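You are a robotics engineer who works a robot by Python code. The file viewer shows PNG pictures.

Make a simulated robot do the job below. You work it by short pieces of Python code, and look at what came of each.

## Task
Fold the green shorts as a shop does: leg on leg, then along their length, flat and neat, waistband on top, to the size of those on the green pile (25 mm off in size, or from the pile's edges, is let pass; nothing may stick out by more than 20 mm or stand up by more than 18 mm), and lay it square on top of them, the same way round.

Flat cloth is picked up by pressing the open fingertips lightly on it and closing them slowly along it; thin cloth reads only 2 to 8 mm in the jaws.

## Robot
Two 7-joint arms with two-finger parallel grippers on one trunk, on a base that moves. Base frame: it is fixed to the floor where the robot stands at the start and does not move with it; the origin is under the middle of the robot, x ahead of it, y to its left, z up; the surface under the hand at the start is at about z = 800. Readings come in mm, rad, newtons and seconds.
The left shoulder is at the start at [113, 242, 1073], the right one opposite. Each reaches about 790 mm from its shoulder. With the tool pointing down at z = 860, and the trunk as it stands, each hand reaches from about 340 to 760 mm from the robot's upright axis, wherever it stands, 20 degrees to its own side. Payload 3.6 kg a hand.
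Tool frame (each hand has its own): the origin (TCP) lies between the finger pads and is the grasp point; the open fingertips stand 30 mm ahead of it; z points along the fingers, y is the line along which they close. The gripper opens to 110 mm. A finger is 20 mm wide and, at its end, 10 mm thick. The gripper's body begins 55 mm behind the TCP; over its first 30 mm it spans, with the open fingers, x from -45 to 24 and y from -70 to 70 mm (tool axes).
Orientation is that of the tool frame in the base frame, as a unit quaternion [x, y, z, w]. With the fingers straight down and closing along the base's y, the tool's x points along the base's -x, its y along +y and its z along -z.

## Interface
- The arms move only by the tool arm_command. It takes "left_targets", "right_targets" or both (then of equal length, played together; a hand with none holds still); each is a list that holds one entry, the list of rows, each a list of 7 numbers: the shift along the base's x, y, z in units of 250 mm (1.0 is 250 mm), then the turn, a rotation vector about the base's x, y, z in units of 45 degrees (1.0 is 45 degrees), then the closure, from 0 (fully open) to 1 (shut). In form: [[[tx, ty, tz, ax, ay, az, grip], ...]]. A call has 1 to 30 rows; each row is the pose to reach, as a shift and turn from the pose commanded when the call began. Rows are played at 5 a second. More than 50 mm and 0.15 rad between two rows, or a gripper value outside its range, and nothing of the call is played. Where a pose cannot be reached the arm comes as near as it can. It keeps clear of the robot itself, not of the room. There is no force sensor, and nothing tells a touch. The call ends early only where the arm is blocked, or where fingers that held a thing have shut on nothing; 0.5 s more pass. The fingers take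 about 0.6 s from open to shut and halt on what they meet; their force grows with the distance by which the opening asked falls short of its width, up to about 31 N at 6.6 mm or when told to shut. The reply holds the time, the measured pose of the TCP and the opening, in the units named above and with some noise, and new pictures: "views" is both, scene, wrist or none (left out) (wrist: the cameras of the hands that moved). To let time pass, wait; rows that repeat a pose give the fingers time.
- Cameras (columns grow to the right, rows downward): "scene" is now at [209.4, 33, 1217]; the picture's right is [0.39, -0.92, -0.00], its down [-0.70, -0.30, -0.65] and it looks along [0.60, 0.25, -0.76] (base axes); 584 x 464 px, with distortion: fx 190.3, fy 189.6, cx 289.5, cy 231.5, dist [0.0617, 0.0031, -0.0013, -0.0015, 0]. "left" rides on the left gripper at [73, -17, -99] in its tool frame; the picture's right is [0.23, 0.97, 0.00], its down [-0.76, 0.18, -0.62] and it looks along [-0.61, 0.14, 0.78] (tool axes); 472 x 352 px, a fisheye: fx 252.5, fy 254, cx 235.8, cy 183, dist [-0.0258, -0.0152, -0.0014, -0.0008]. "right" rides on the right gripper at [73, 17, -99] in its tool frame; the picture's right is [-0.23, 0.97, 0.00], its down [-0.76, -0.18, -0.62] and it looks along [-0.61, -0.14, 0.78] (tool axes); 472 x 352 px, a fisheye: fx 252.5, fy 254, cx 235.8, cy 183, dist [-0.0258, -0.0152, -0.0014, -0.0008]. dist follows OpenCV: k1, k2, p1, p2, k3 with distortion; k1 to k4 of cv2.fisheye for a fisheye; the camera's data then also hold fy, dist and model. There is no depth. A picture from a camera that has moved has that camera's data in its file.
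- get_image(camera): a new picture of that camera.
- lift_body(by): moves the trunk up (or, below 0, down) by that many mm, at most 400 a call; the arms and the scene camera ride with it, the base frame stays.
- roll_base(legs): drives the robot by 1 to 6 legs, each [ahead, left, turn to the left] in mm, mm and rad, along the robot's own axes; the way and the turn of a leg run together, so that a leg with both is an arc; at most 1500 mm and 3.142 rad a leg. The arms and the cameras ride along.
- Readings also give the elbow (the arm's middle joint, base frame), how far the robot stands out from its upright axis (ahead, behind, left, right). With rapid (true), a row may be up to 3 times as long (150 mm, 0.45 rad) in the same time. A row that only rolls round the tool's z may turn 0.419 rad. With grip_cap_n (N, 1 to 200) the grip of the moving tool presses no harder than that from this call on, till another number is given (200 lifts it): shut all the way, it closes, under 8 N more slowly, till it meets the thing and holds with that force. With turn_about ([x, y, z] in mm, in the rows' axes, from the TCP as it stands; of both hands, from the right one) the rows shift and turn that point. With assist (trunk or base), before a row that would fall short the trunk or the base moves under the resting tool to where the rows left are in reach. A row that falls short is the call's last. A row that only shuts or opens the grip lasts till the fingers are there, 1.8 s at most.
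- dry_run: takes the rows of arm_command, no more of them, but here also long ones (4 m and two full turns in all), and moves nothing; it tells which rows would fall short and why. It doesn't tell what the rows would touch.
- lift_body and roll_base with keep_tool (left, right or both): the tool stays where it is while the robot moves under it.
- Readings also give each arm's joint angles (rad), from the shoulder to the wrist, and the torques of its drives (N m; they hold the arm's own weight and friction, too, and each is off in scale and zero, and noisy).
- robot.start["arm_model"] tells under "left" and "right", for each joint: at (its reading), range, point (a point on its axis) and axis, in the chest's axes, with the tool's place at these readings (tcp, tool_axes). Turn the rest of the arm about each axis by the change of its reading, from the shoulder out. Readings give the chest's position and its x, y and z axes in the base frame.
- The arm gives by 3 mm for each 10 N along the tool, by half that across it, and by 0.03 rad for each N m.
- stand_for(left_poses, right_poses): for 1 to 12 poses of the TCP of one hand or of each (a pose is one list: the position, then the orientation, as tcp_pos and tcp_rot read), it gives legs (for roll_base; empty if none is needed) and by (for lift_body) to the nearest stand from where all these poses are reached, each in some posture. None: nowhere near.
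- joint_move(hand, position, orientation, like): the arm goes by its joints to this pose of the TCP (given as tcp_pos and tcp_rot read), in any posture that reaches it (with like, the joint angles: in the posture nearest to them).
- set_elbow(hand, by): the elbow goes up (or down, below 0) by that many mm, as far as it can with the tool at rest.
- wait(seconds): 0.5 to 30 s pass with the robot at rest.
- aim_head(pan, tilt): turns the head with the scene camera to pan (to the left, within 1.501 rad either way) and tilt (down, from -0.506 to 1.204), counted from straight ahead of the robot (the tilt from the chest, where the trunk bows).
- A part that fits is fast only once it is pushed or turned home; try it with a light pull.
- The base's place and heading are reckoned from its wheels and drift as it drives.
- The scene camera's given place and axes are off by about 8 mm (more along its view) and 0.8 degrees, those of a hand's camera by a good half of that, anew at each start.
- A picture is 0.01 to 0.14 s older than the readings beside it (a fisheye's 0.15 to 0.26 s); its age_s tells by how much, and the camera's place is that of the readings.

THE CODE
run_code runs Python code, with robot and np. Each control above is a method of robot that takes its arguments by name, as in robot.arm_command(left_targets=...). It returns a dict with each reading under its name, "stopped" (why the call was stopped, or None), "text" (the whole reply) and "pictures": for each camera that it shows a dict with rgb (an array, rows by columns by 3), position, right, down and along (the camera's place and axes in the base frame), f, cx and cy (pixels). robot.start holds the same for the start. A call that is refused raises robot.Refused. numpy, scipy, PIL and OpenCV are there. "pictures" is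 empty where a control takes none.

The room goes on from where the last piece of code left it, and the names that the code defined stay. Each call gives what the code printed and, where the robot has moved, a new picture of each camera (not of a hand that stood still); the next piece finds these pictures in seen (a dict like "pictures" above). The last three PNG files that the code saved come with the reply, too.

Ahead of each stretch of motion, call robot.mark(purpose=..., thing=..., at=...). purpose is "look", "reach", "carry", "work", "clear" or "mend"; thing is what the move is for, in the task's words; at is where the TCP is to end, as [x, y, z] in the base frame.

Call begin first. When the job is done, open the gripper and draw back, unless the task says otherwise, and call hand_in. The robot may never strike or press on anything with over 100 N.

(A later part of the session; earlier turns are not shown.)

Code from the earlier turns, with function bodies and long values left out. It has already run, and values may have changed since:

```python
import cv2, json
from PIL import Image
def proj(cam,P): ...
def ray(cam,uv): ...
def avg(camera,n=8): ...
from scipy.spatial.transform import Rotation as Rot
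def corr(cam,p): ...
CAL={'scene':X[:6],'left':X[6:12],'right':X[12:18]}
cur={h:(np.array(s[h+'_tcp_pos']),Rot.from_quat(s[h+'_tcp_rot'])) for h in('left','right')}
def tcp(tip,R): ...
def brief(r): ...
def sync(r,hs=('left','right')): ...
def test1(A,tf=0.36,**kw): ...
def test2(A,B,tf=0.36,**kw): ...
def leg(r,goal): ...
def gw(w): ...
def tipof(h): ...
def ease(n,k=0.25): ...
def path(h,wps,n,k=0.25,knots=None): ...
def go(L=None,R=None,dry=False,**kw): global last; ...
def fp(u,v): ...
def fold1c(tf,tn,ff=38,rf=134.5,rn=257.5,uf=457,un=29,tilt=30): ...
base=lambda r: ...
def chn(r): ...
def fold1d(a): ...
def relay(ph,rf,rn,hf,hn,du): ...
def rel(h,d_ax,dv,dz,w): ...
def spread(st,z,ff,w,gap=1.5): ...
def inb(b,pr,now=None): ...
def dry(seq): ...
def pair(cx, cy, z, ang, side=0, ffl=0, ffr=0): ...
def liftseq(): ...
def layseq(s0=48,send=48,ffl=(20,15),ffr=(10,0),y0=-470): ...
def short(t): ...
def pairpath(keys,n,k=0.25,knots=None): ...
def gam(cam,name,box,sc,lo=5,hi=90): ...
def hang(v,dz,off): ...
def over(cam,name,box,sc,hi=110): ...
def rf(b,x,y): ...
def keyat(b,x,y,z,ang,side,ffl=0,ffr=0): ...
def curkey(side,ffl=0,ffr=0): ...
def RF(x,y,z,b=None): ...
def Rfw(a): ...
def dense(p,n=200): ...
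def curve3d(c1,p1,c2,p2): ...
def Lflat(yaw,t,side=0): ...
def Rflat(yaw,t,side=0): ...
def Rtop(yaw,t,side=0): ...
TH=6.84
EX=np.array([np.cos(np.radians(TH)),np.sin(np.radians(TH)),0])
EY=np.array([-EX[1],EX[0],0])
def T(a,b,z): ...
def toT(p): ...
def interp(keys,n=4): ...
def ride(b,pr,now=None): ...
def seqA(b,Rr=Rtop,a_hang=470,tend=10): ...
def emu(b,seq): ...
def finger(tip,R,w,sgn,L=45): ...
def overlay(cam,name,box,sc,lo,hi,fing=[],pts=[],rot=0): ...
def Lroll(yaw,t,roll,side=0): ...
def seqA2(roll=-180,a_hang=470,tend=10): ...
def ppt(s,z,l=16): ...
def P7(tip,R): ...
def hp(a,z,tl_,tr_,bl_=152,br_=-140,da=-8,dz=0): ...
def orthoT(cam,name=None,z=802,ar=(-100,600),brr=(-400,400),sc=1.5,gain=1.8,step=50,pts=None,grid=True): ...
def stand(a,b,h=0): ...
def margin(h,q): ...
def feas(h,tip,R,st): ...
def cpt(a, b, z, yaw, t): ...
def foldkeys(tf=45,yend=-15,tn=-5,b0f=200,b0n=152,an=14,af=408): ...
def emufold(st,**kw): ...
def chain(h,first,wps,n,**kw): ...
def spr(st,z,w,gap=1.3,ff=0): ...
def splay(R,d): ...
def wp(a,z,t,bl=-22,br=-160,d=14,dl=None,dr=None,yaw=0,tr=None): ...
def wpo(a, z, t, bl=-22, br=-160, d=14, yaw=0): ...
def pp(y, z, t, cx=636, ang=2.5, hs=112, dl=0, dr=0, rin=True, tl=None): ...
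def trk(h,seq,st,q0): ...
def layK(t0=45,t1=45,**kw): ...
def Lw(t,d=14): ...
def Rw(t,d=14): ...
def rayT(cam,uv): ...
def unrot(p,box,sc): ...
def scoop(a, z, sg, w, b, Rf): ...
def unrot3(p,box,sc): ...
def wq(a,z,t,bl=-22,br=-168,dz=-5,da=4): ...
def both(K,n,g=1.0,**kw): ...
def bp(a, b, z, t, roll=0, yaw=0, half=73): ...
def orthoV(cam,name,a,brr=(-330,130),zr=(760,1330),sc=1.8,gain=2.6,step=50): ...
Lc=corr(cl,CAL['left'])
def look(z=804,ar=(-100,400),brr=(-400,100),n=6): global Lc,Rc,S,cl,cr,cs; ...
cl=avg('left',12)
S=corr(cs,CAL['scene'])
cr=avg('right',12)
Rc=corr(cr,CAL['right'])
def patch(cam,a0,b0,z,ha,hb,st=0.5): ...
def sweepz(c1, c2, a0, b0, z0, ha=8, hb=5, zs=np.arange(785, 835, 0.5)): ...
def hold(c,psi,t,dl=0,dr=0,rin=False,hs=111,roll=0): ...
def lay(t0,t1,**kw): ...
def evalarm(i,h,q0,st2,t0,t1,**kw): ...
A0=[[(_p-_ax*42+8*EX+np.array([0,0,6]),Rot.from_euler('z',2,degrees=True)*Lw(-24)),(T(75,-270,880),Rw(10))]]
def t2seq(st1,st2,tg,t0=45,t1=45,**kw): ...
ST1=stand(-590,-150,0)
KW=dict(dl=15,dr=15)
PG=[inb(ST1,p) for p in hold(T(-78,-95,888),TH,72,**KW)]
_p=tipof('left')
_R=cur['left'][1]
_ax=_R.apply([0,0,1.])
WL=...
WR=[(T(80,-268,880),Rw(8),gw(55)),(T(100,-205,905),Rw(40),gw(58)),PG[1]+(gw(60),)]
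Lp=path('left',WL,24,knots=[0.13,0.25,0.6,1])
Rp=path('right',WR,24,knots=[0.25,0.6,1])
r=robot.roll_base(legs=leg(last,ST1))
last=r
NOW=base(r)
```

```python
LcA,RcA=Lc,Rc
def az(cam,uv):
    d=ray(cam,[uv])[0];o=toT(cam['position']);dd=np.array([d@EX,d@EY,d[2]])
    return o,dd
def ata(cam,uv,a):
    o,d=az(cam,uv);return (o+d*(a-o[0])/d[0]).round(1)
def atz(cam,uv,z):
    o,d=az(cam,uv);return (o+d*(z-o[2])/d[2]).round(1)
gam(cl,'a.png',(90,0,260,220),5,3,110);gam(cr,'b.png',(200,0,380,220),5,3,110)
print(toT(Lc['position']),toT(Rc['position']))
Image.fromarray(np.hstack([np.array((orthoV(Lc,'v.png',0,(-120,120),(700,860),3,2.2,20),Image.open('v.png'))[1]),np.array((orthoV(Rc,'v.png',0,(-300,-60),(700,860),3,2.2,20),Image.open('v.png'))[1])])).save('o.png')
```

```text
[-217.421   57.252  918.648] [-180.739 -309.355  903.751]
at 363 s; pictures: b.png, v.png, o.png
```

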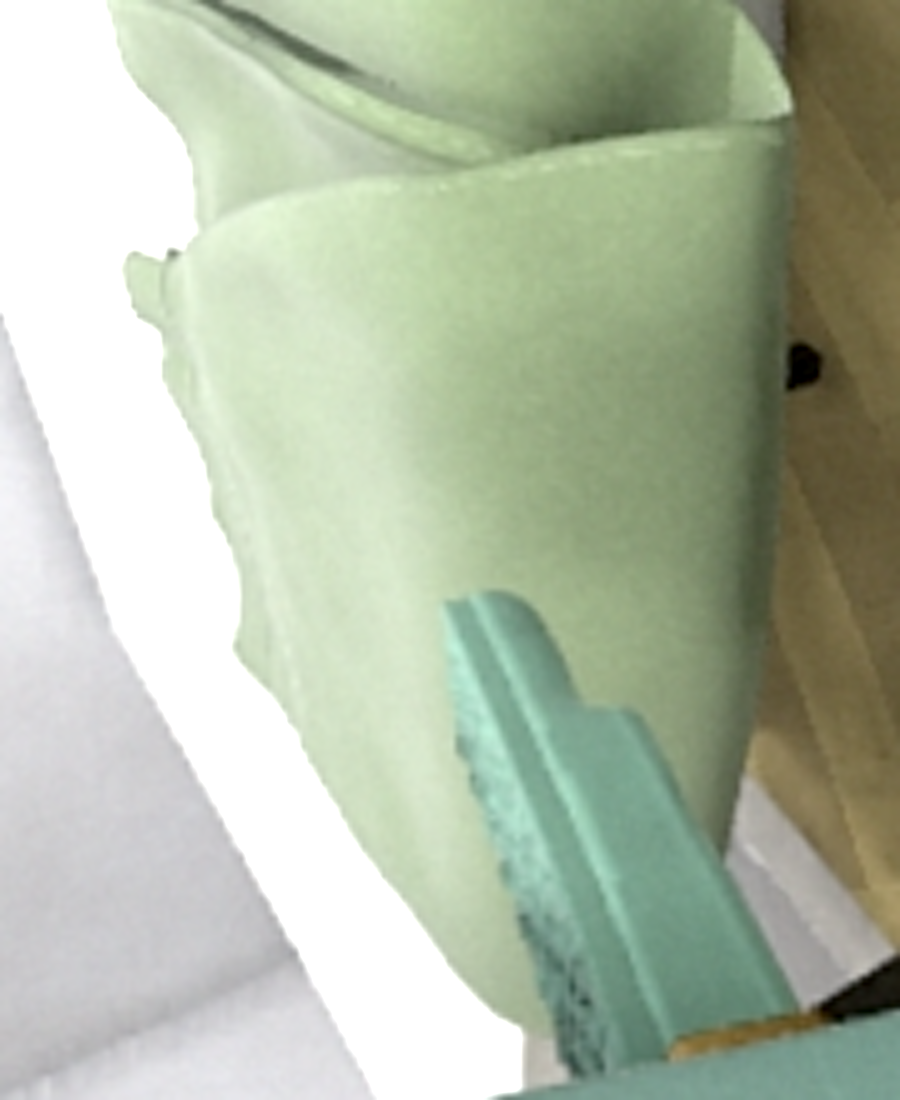

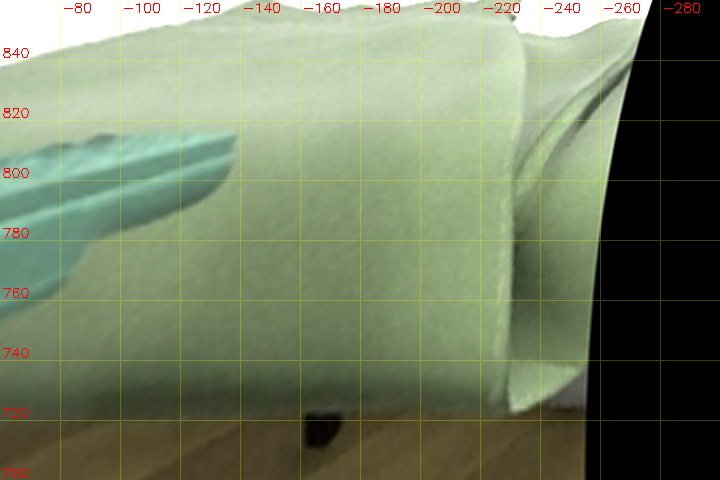

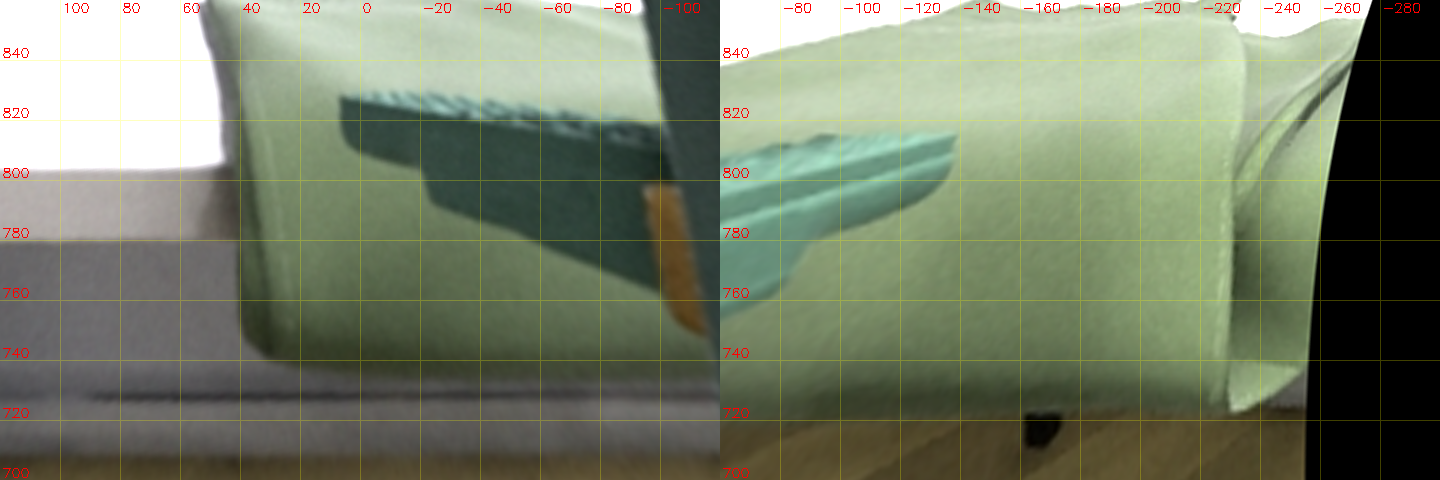

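```python
Z0=799.5;KW=dict(dl=15,dr=15,hs=108)
def sc2(a,dz,w,t=85,b=-97):
    u=np.cos(np.radians(t))*EX+np.array([0,0,np.sin(np.radians(t))])
    return [p+(gw(w),) for p in hold(T(a,b,Z0+dz)+u*max(w,8)/2,TH,t,**KW)]
def both2(K,n,**kw): return path('left',[k[0] for k in K],n,**kw),path('right',[k[1] for k in K],n,**kw)
K1=[sc2(-80,-15,80,78),sc2(-66,-58,88,84),sc2(-12,-57,84,85)]
Lp,Rp=both2(K1,14,knots=[0.35,0.63,1])
if go(Lp,Rp,dry=True):
    robot.mark(purpose='reach',thing='green shorts: folded edge',at=list(map(float,tcp(*K1[-1][0][:2]))))
    r=go(Lp,Rp);look(780,(-150,300),(-350,100),10);brief(r)
    Image.fromarray(np.hstack([np.rot90(cv2.resize(np.clip((c['f32'][20:230,100:380]/110)**0.8*255,0,255).astype(np.uint8),None,fx=3.4,fy=3.4,interpolation=cv2.INTER_CUBIC),k) for c,k in((cl,1),(cr,-1))])).save('o.png')
```

```text
left max step 17 mm 0.033 rad
right max step 17 mm 0.033 rad
every row is in reach
left err [ 0.2 -0.2 -0.5] rot err [0.    0.004 0.001] w 84.4 tau [14.7, -0.01, 4.82, 3.9, -1.0, -1.04, -0.08]
right err [ 1.4  0.4 -0.2] rot err [-0.001  0.003 -0.001] w 84.2 tau [11.31, -2.01, 4.65, 3.4, -0.76, -0.67, 0.01]
stopped: None t 366.6 chest [-163.7, -6.8, 1078.3]
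stopped: None t 366.6 base [-259.1, -18.8, 0.119] chest [-163.7, -6.8, 1078.3]
left [267.9, 198.6, 788.9] [0.42, 0.606, 0.564, 0.371] w 84.4 q [1.304, 0.511, -1.913, 1.925, 0.368, -2.325, 1.216] tau [14.7, -0.01, 4.82, 3.9, -1.0, -1.04, -0.08]
right [294.8, -15.3, 784.2] [0.606, -0.42, 0.372, -0.564] w 84.2 q [1.197, 0.552, -1.794, 1.913, -0.297, -1.494, 0.731] tau [11.31, -2.01, 4.65, 3.4, -0.76, -0.67, 0.01]
at 367 s; pictures: scene, right, left, s.png, h.png, o.png
```

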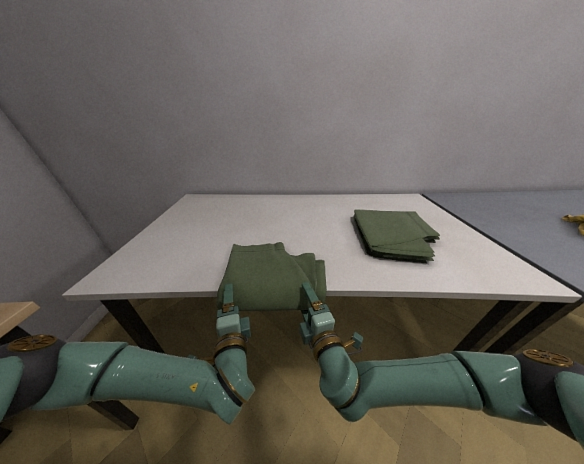

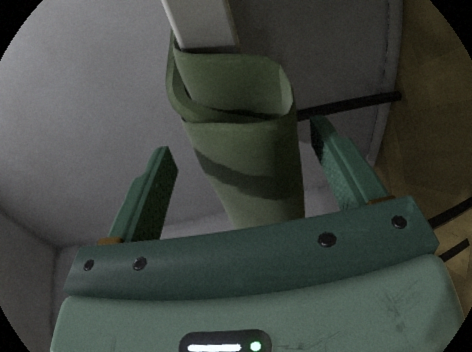

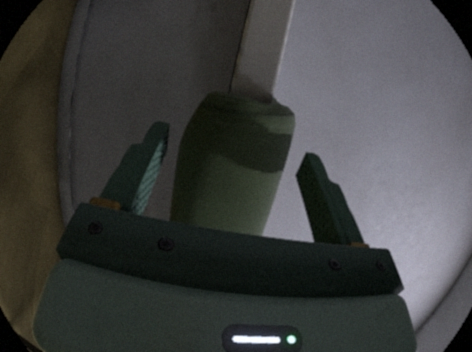

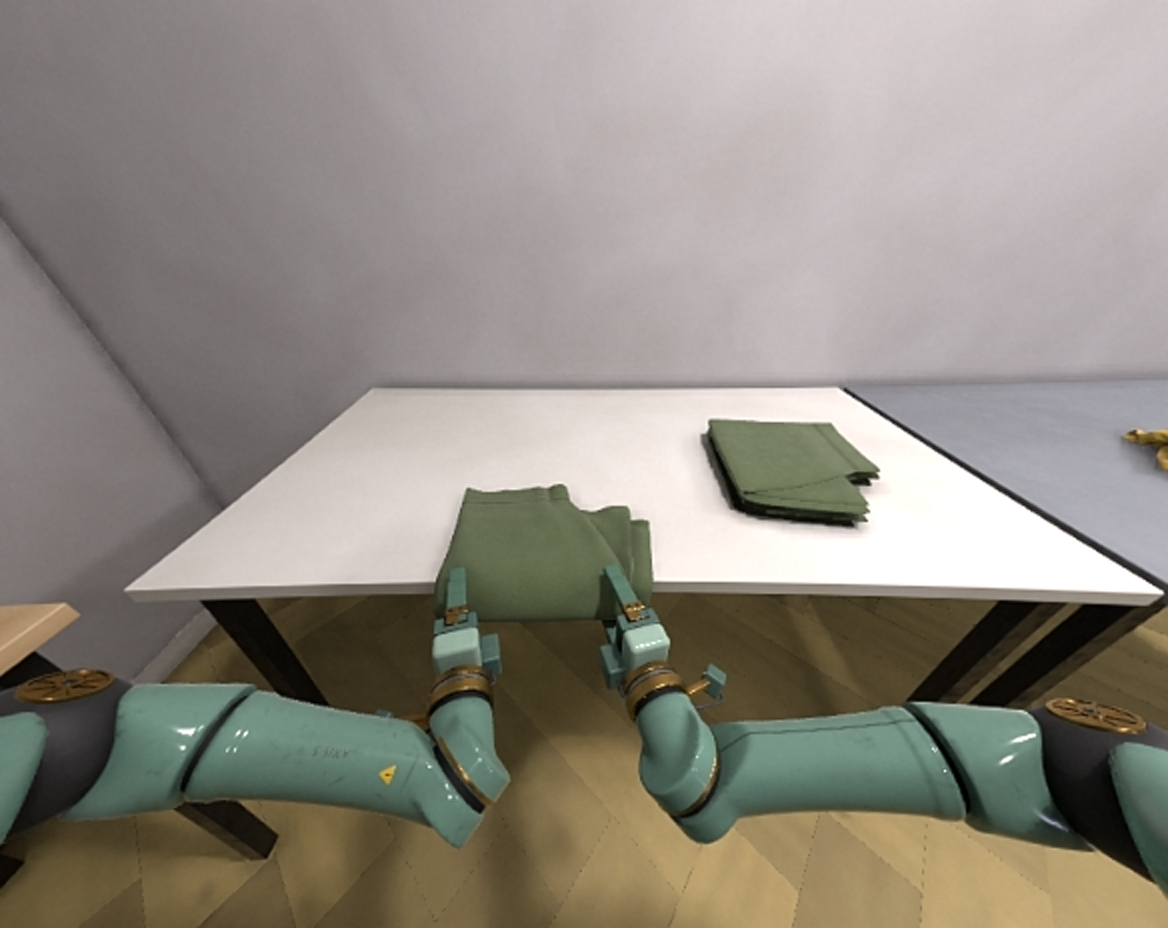

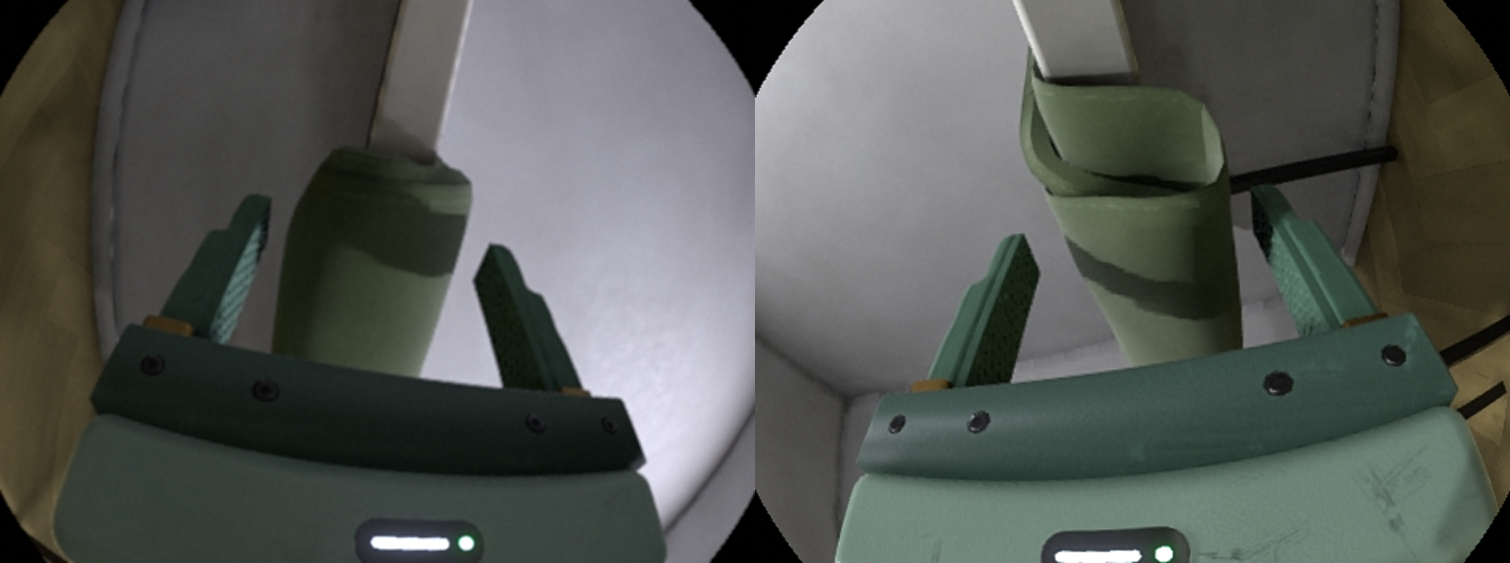

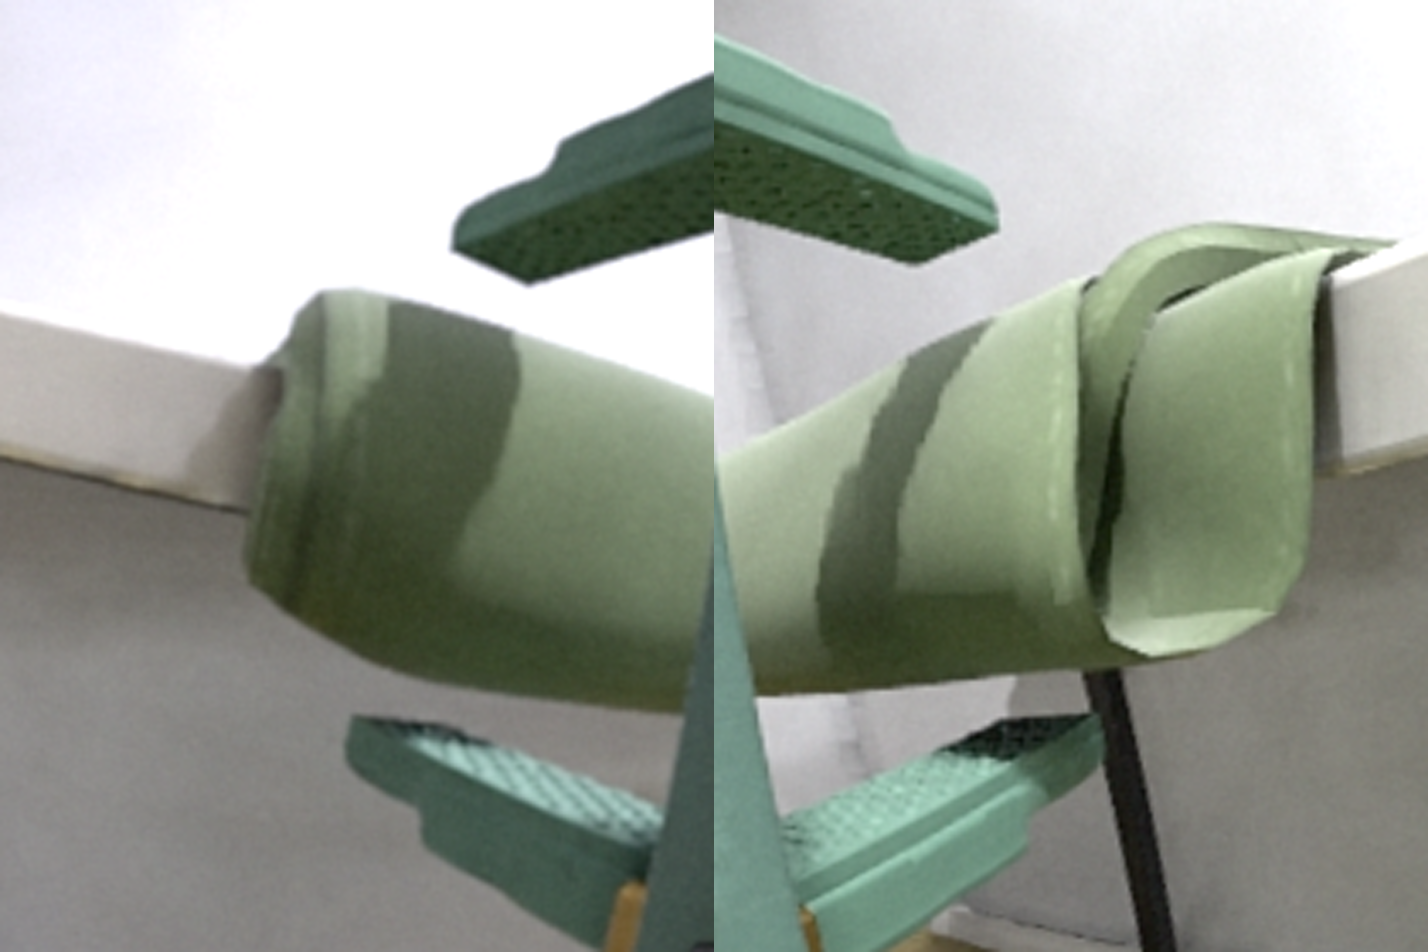

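```python
def line2(cam,uv):
    o,d=az(cam,uv);return o[[0,2]],d[[0,2]]/np.linalg.norm(d[[0,2]])
def x2(l1,l2):
    t=np.linalg.solve(np.c_[l1[1],-l2[1]],l2[0]-l1[0]);return (l1[0]+l1[1]*t[0]).round(1)
def oA(cam,b,z):  # ray through plane a=0
    o=toT(cam['position']);d=np.array([0-o[0],z-o[2]]);return o[[0,2]],d/np.linalg.norm(d)
print('left edge top',x2(oA(LcA,70,803.3),line2(Lc,(281,70))),'bottom',x2(oA(LcA,70,780),line2(Lc,(234.5,70))))
print('right edge top ray at a=0',ata(Rc,(170,30),0),'bottom',ata(Rc,(235.5,30),0))
for nm,c,uvs in[('L',Lc,[(180,140),(173,175),(171,210),(293,130),(278,190),(266,228)]),('R',Rc,[(296,115),(301,160),(304,210),(186,128),(210,180),(231,225)])]:
    print(nm,toT(c['position']).round(0))
    for uv in uvs: print(uv,[ata(c,uv,a).tolist() for a in(-30,-10,10)])
```

```text
left edge top [  2.3 802.1] bottom [  9.  774.3]
right edge top ray at a=0 [   0.  -280.8  795.2] bottom [   0.  -271.4  767.1]
L [-155.   50.  782.]
(180, 140) [[-30.0, 15.0, 756.4], [-10.0, 9.4, 752.2], [10.0, 3.8, 748.1]]
(173, 175) [[-30.0, -5.1, 755.4], [-10.0, -13.9, 751.2], [10.0, -22.8, 746.9]]
(171, 210) [[-30.0, -27.1, 756.9], [-10.0, -39.4, 752.8], [10.0, -51.8, 748.7]]
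(293, 130) [[-30.0, 33.4, 811.6], [-10.0, 30.8, 816.3], [10.0, 28.1, 821.0]]
(278, 190) [[-30.0, -0.1, 813.2], [-10.0, -8.2, 818.1], [10.0, -16.2, 823.1]]
(266, 228) [[-30.0, -25.1, 813.5], [-10.0, -37.2, 818.5], [10.0, -49.2, 823.5]]
R [-114. -310.  776.]
(296, 115) [[-30.0, -237.4, 751.5], [-10.0, -220.2, 745.7], [10.0, -203.1, 740.0]]
(301, 160) [[-30.0, -206.2, 749.9], [-10.0, -181.6, 743.8], [10.0, -157.0, 737.7]]
(304, 210) [[-30.0, -151.1, 747.7], [-10.0, -113.4, 741.1], [10.0, -75.7, 734.5]]
(186, 128) [[-30.0, -245.8, 798.9], [-10.0, -230.6, 804.4], [10.0, -215.4, 809.9]]
(210, 180) [[-30.0, -208.6, 799.3], [-10.0, -184.6, 805.0], [10.0, -160.6, 810.6]]
(231, 225) [[-30.0, -155.7, 800.3], [-10.0, -119.1, 806.2], [10.0, -82.5, 812.1]]
at 367 s; pictures: none, as the robot has not moved
```

```python
K1=[sc2(-5,-50,78),sc2(-12,-33,64),sc2(-20,-17,50),sc2(-26,-3,36),sc2(-27,3,14)]
Lp,Rp=both2(K1,13,knots=[0.2,0.4,0.58,0.76,1])
fin=[(p,R_,1.0) for p,R_,g_ in sc2(-27,5,8)]
Lp+=[fin[0]]*3;Rp+=[fin[1]]*3
if go(Lp,Rp,dry=True):
    robot.mark(purpose='reach',thing='green shorts: grip the folded edge',at=list(map(float,tcp(*fin[0][:2]))))
    r=go(Lp,Rp);look(780,(-150,300),(-350,100),10);brief(r)
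    Image.fromarray(np.hstack([np.rot90(cv2.resize(np.clip((c['f32'][20:230,100:380]/110)**0.8*255,0,255).astype(np.uint8),None,fx=3.4,fy=3.4,interpolation=cv2.INTER_CUBIC),k) for c,k in((cl,1),(cr,-1))])).save('h.png')
    orthoT(S,'o.png',810,(-120,300),(-350,120),2.2,1.8)
```

```text
left max step 7 mm 0.000 rad
right max step 7 mm 0.000 rad
every row is in reach
left err [-0.3 -0.2 -0.1] rot err [-0.001  0.005  0.001] w 11.0 tau [14.32, 1.09, 4.49, 4.37, -1.03, -1.11, -0.05]
right err [ 1.2  0.2 -0.7] rot err [-0.003  0.002  0.002] w 8.0 tau [10.35, -0.7, 4.87, 3.23, -0.86, -0.76, 0.07]
stopped: None t 370.2 chest [-163.7, -6.8, 1078.4]
stopped: None t 370.2 base [-259.1, -18.8, 0.119] chest [-163.7, -6.8, 1078.4]
left [249.2, 196.4, 813.4] [0.42, 0.607, 0.564, 0.371] w 11.0 q [1.279, 0.548, -1.855, 2.047, 0.405, -2.431, 1.199] tau [14.32, 1.09, 4.49, 4.37, -1.03, -1.11, -0.05]
right [276.4, -17.7, 807.8] [0.607, -0.419, 0.372, -0.564] w 8.0 q [1.197, 0.583, -1.773, 2.035, -0.248, -1.56, 0.675] tau [10.35, -0.7, 4.87, 3.23, -0.86, -0.76, 0.07]
at 370 s; pictures: scene, right, left, s.png, h.png, o.png
```

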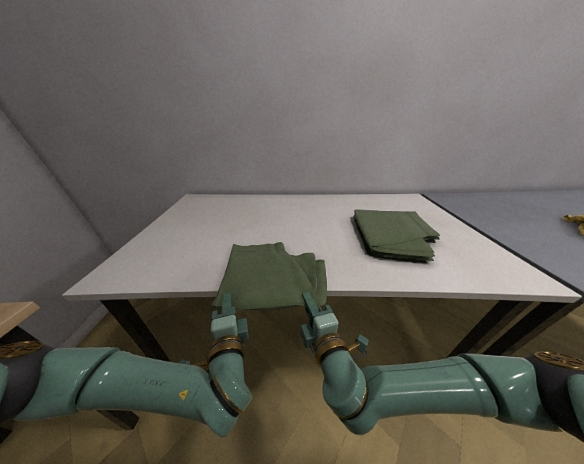

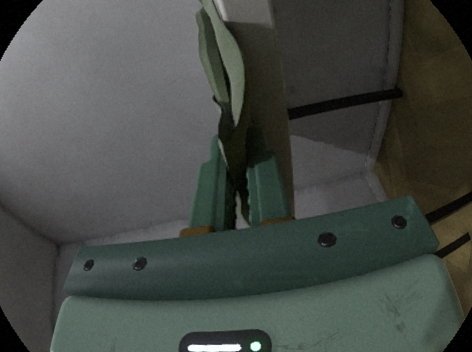

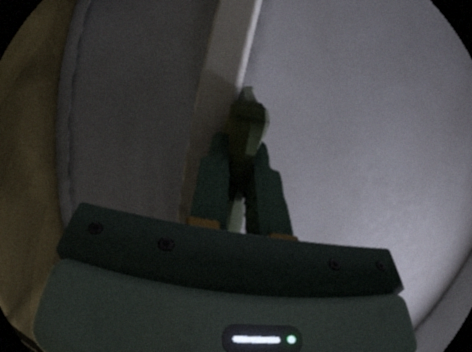

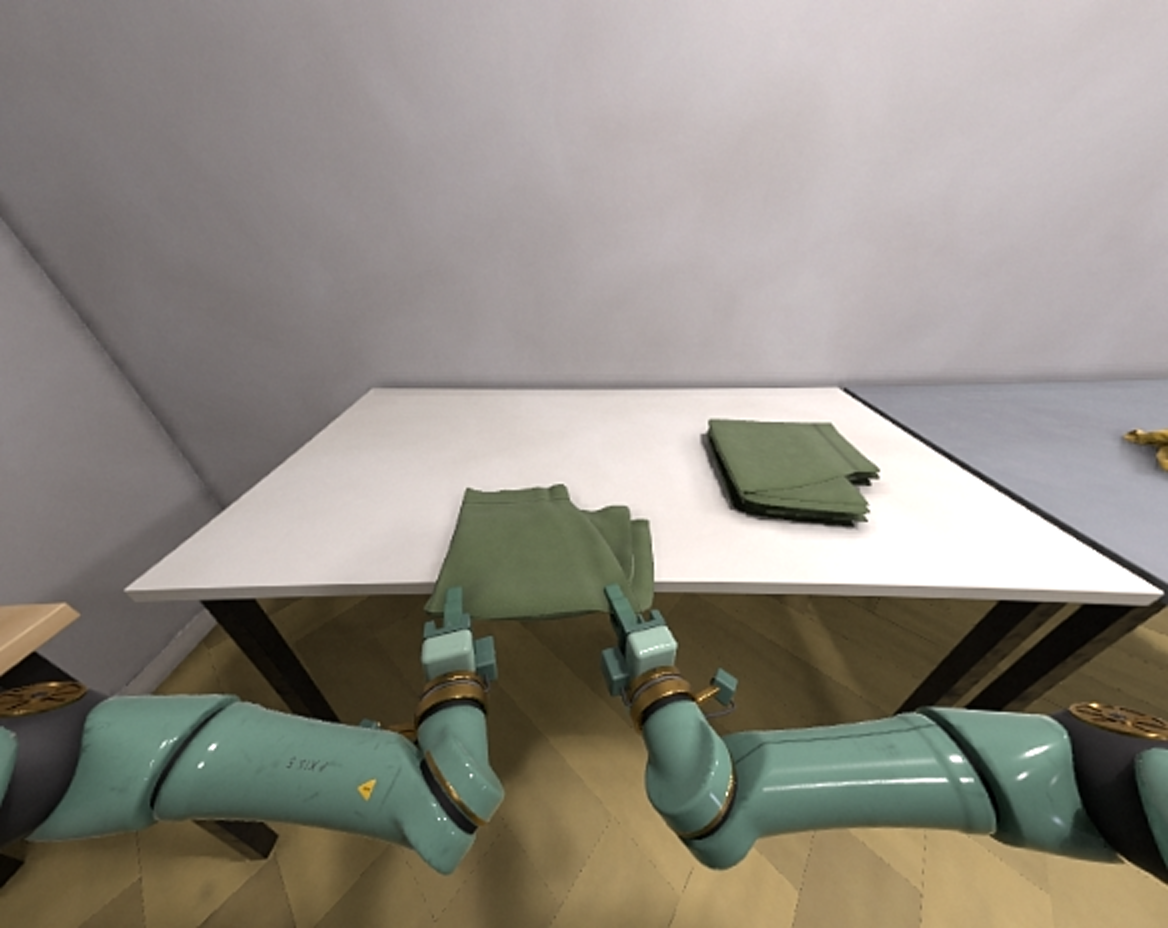

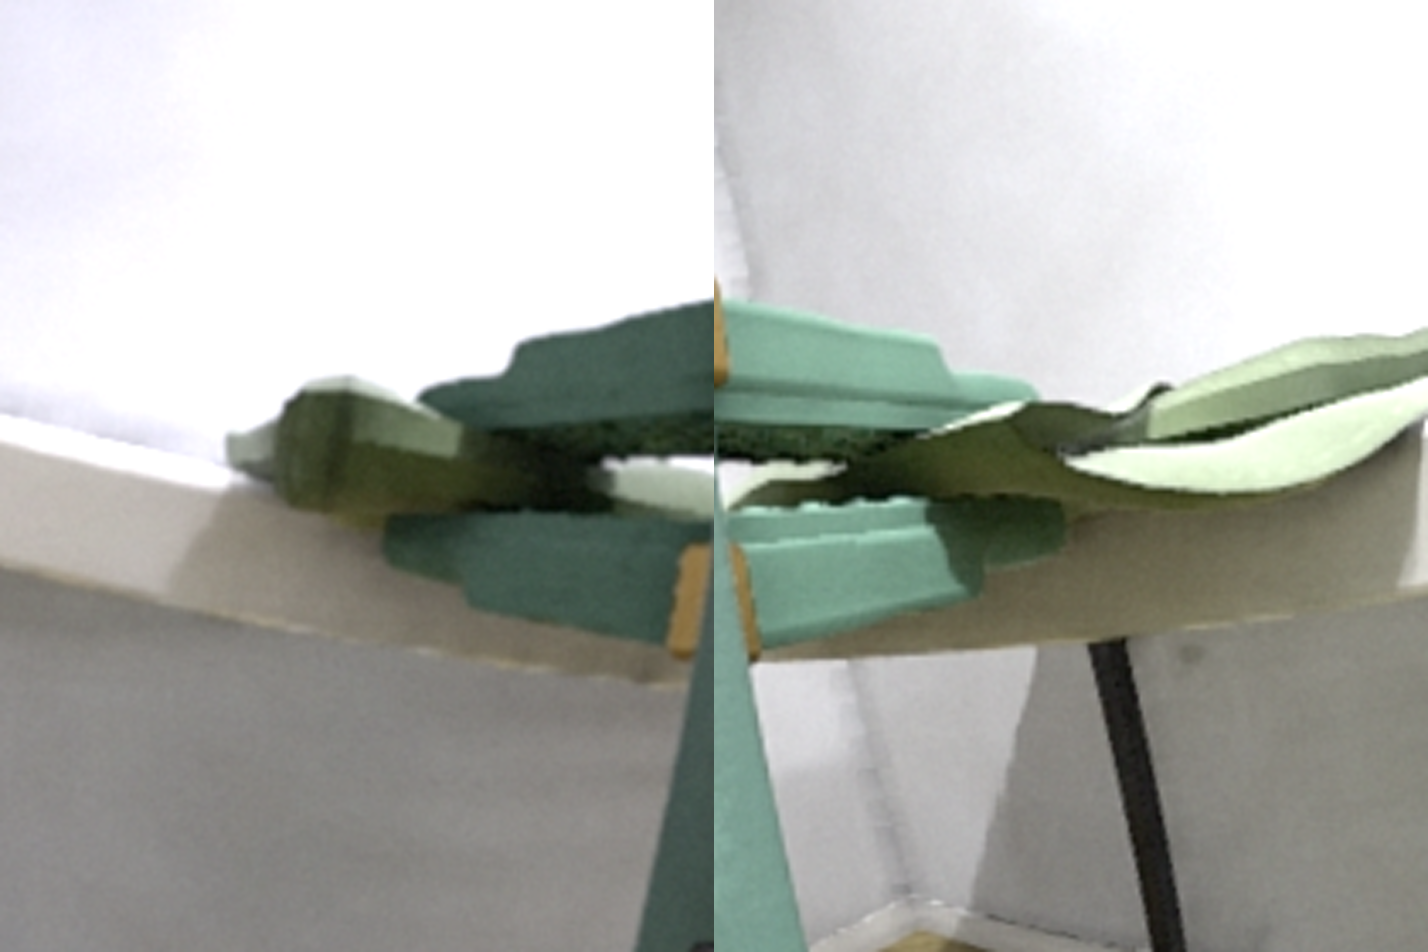

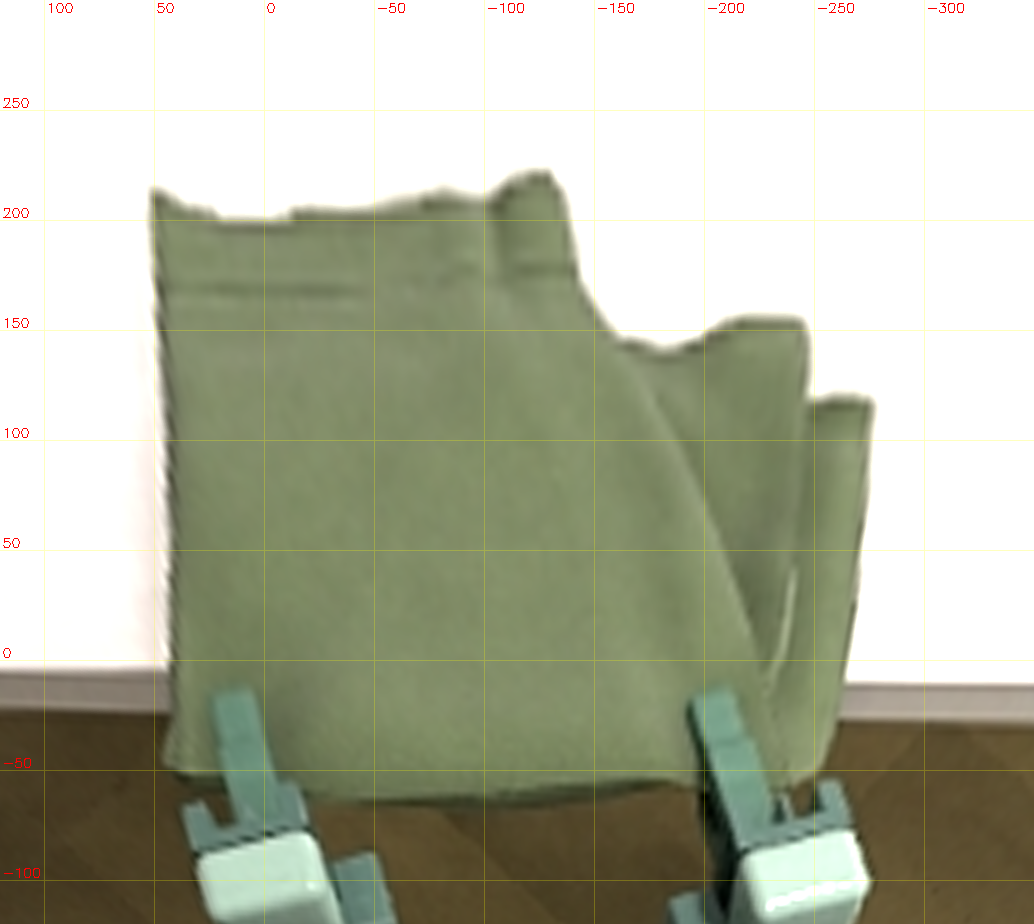

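```python
cs=avg('scene',20);S=corr(cs,CAL['scene']);S_T1=S
orthoT(S,'o.png',847,(50,550),(-800,-380),2.2,1.8)
gam(cs,'s.png',(340,195,450,275),10,5,130)
```

```text
at 370 s; pictures: o.png, s.png
```

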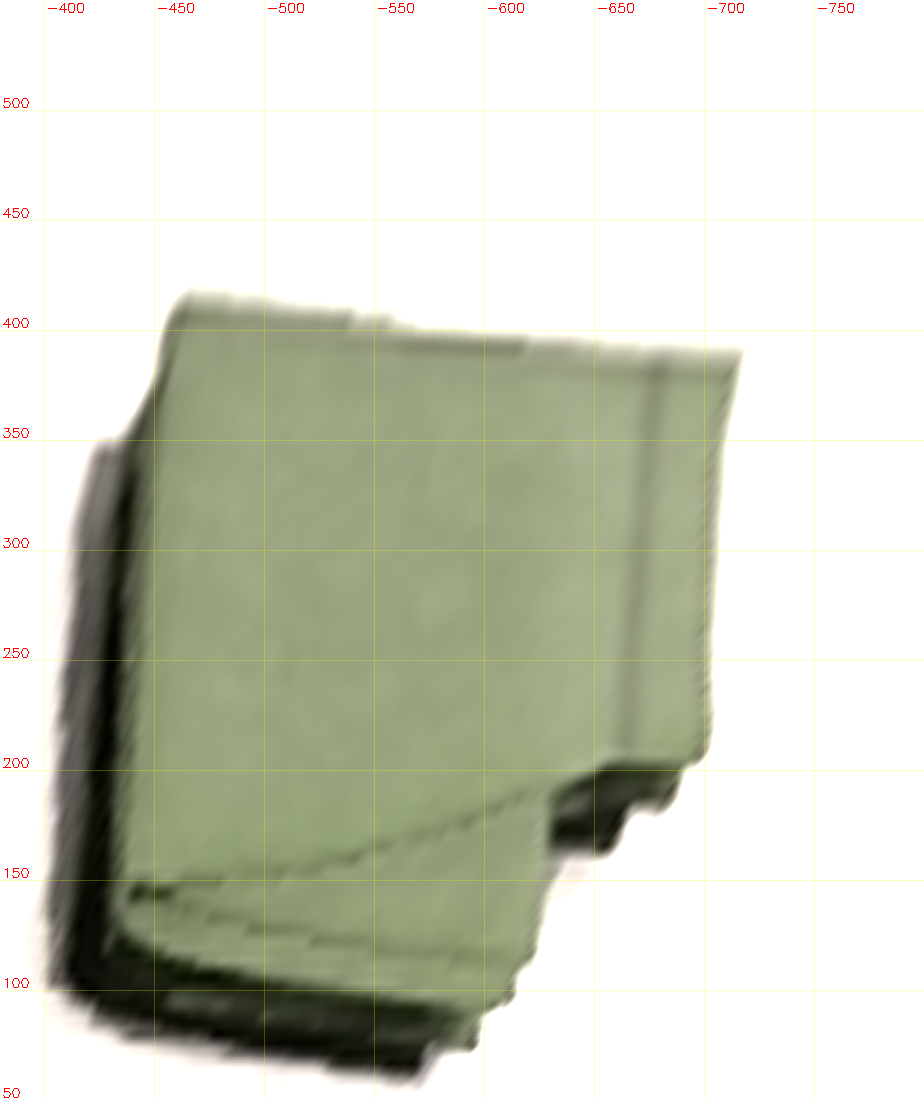

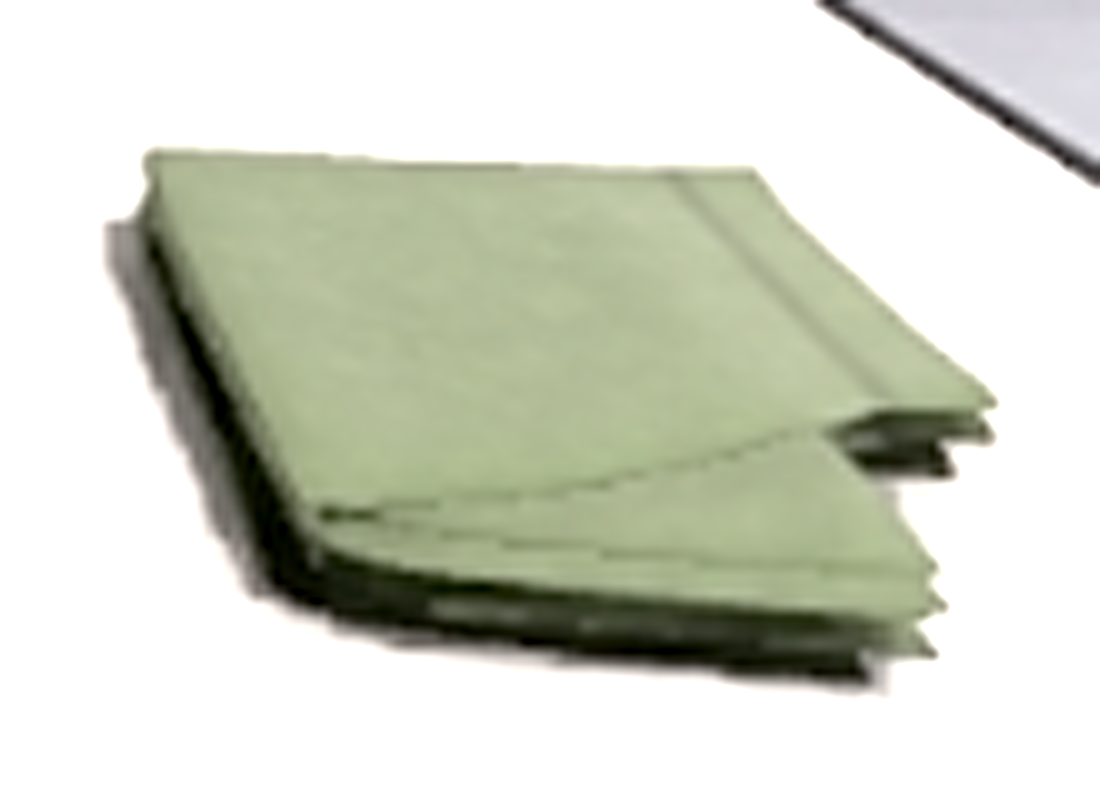

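```python
for p in[(775,-205),(790,-470),(480,-210),(480,-408)]: print(p,toT(np.r_[p,847]).round(0))
print(toT(S['position']))
names=[k for k,v in globals().items() if isinstance(v,dict) and 'rgb' in v and 'position' in v]
ims=[];keep=[]
for n in names:
    c=globals()[n];P_=np.array([T(270,-570,845)]);d=(P_[0]-c['position']);d/=np.linalg.norm(d)
    uv=proj(c,P_)[0]
    if d@c['along']>0.4 and 0<uv[0]<c['rgb'].shape[1] and 0<uv[1]<c['rgb'].shape[0]:
        im=orthoT(c,None,847,(50,500),(-760,-380),0.8,1.6,grid=True,step=100);cv2.putText(im,n,(30,40),0,0.8,(255,0,0),2);ims.append(im);keep.append(n);print(n,toT(c['position']).round(0))
while len(ims)%6: ims.append(np.zeros_like(ims[0]))
Image.fromarray(np.vstack([np.hstack(ims[i:i+6]) for i in range(0,len(ims),6)])).save('a.png')
```

```text
(775, -205) [ 418. -458.  847.]
(790, -470) [ 402. -723.  847.]
(480, -210) [ 125. -428.  847.]
(480, -408) [ 101. -625.  847.]
[-364.879 -153.985 1251.254]
S0 [-347.  -86. 1253.]
S1 [-130. -230. 1217.]
R1 [  12. -215. 1158.]
SA [ -20.  103. 1219.]
SB [   6. -126. 1219.]
R6 [ 331. -226. 1014.]
L6 [ 295.    7. 1016.]
c0 [-120. -160. 1228.]
SC [   6. -372. 1220.]
L7 [ 423. -604. 1230.]
cS [ -39.   14. 1230.]
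cL [ 267.   96. 1031.]
SD [ -31.   15. 1220.]
R8 [ 160. -153. 1258.]
L8 [ 319.   -1. 1245.]
L9 [ 267.   93. 1029.]
S [-365. -154. 1251.]
Lc [-174.   50.  807.]
cs [-355. -150. 1243.]
cl [-172.   48.  807.]
LcA [-217.   57.  919.]
S_T1 [-365. -154. 1251.]
at 370 s; pictures: a.png
```

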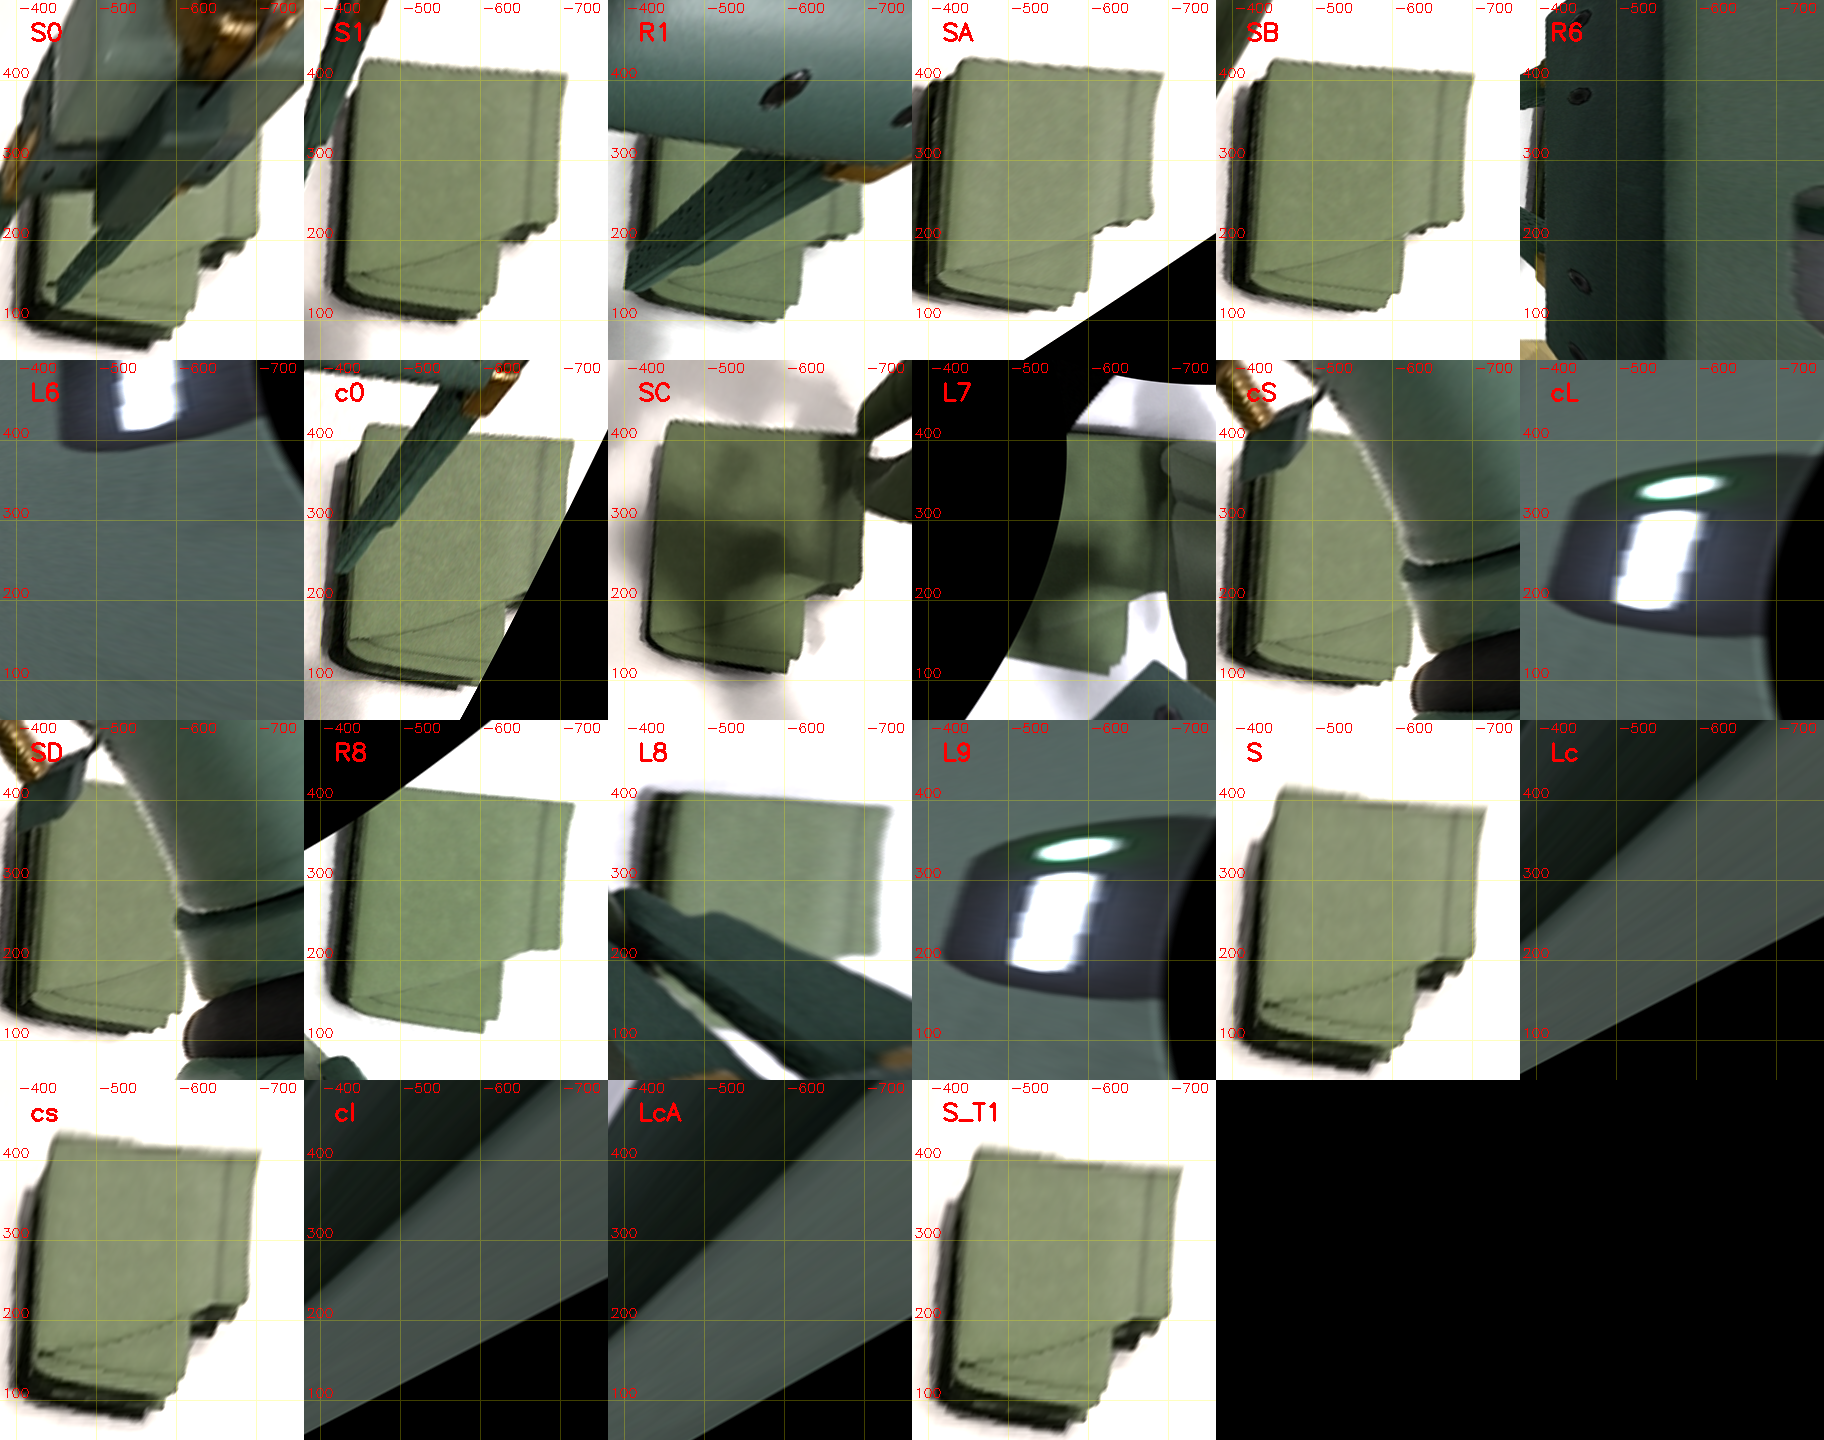

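```python
def hk(c,psi,t): return [p+(1.0,) for p in hold(c,psi,t,**KW)]
K1=[hk(T(-14,-97,870),TH,74),hk(T(14,-97,945),TH,60),hk(T(45,-100,1020),TH,48)]
Lp,Rp=both2(K1,14)
if go(Lp,Rp,dry=True):
    robot.mark(purpose='carry',thing='folded green shorts to the green pile',at=[750.0,-235.0,885.0])
    r=go(Lp,Rp);look(780,(-150,300),(-350,100),6);brief(r)
    gam(cs,'o.png',(190,150,390,310),5.5,5,130)
```

```text
left max step 24 mm 0.064 rad
right max step 24 mm 0.064 rad
every row is in reach
left err [ 0.2 -0.7 -0.7] rot err [-0.001  0.001  0.001] w 8.0 tau [19.21, 1.01, 6.32, 0.33, -1.1, -0.83, 0.0]
right err [ 0.5  0.7 -0.7] rot err [ 0.002 -0.004 -0.004] w 8.0 tau [14.32, -1.27, 7.22, -0.23, -0.64, -0.07, 0.14]
stopped: None t 373.4 chest [-163.7, -6.9, 1078.7]
stopped: None t 373.4 base [-259.1, -18.8, 0.119] chest [-163.7, -6.9, 1078.7]
left [328.5, 202.3, 1041.2] [0.561, 0.713, 0.38, 0.178] w 8.0 q [1.773, 0.492, -1.199, 1.911, 1.702, -2.513, 0.623] tau [19.21, 1.01, 6.32, 0.33, -1.1, -0.83, 0.0]
right [354.5, -10.7, 1036.2] [0.711, -0.562, 0.18, -0.382] w 8.0 q [1.826, 0.548, -1.281, 1.929, 1.415, -1.639, 0.166] tau [14.32, -1.27, 7.22, -0.23, -0.64, -0.07, 0.14]
at 376 s; pictures: scene, right, left, s.png, h.png, o.png
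```

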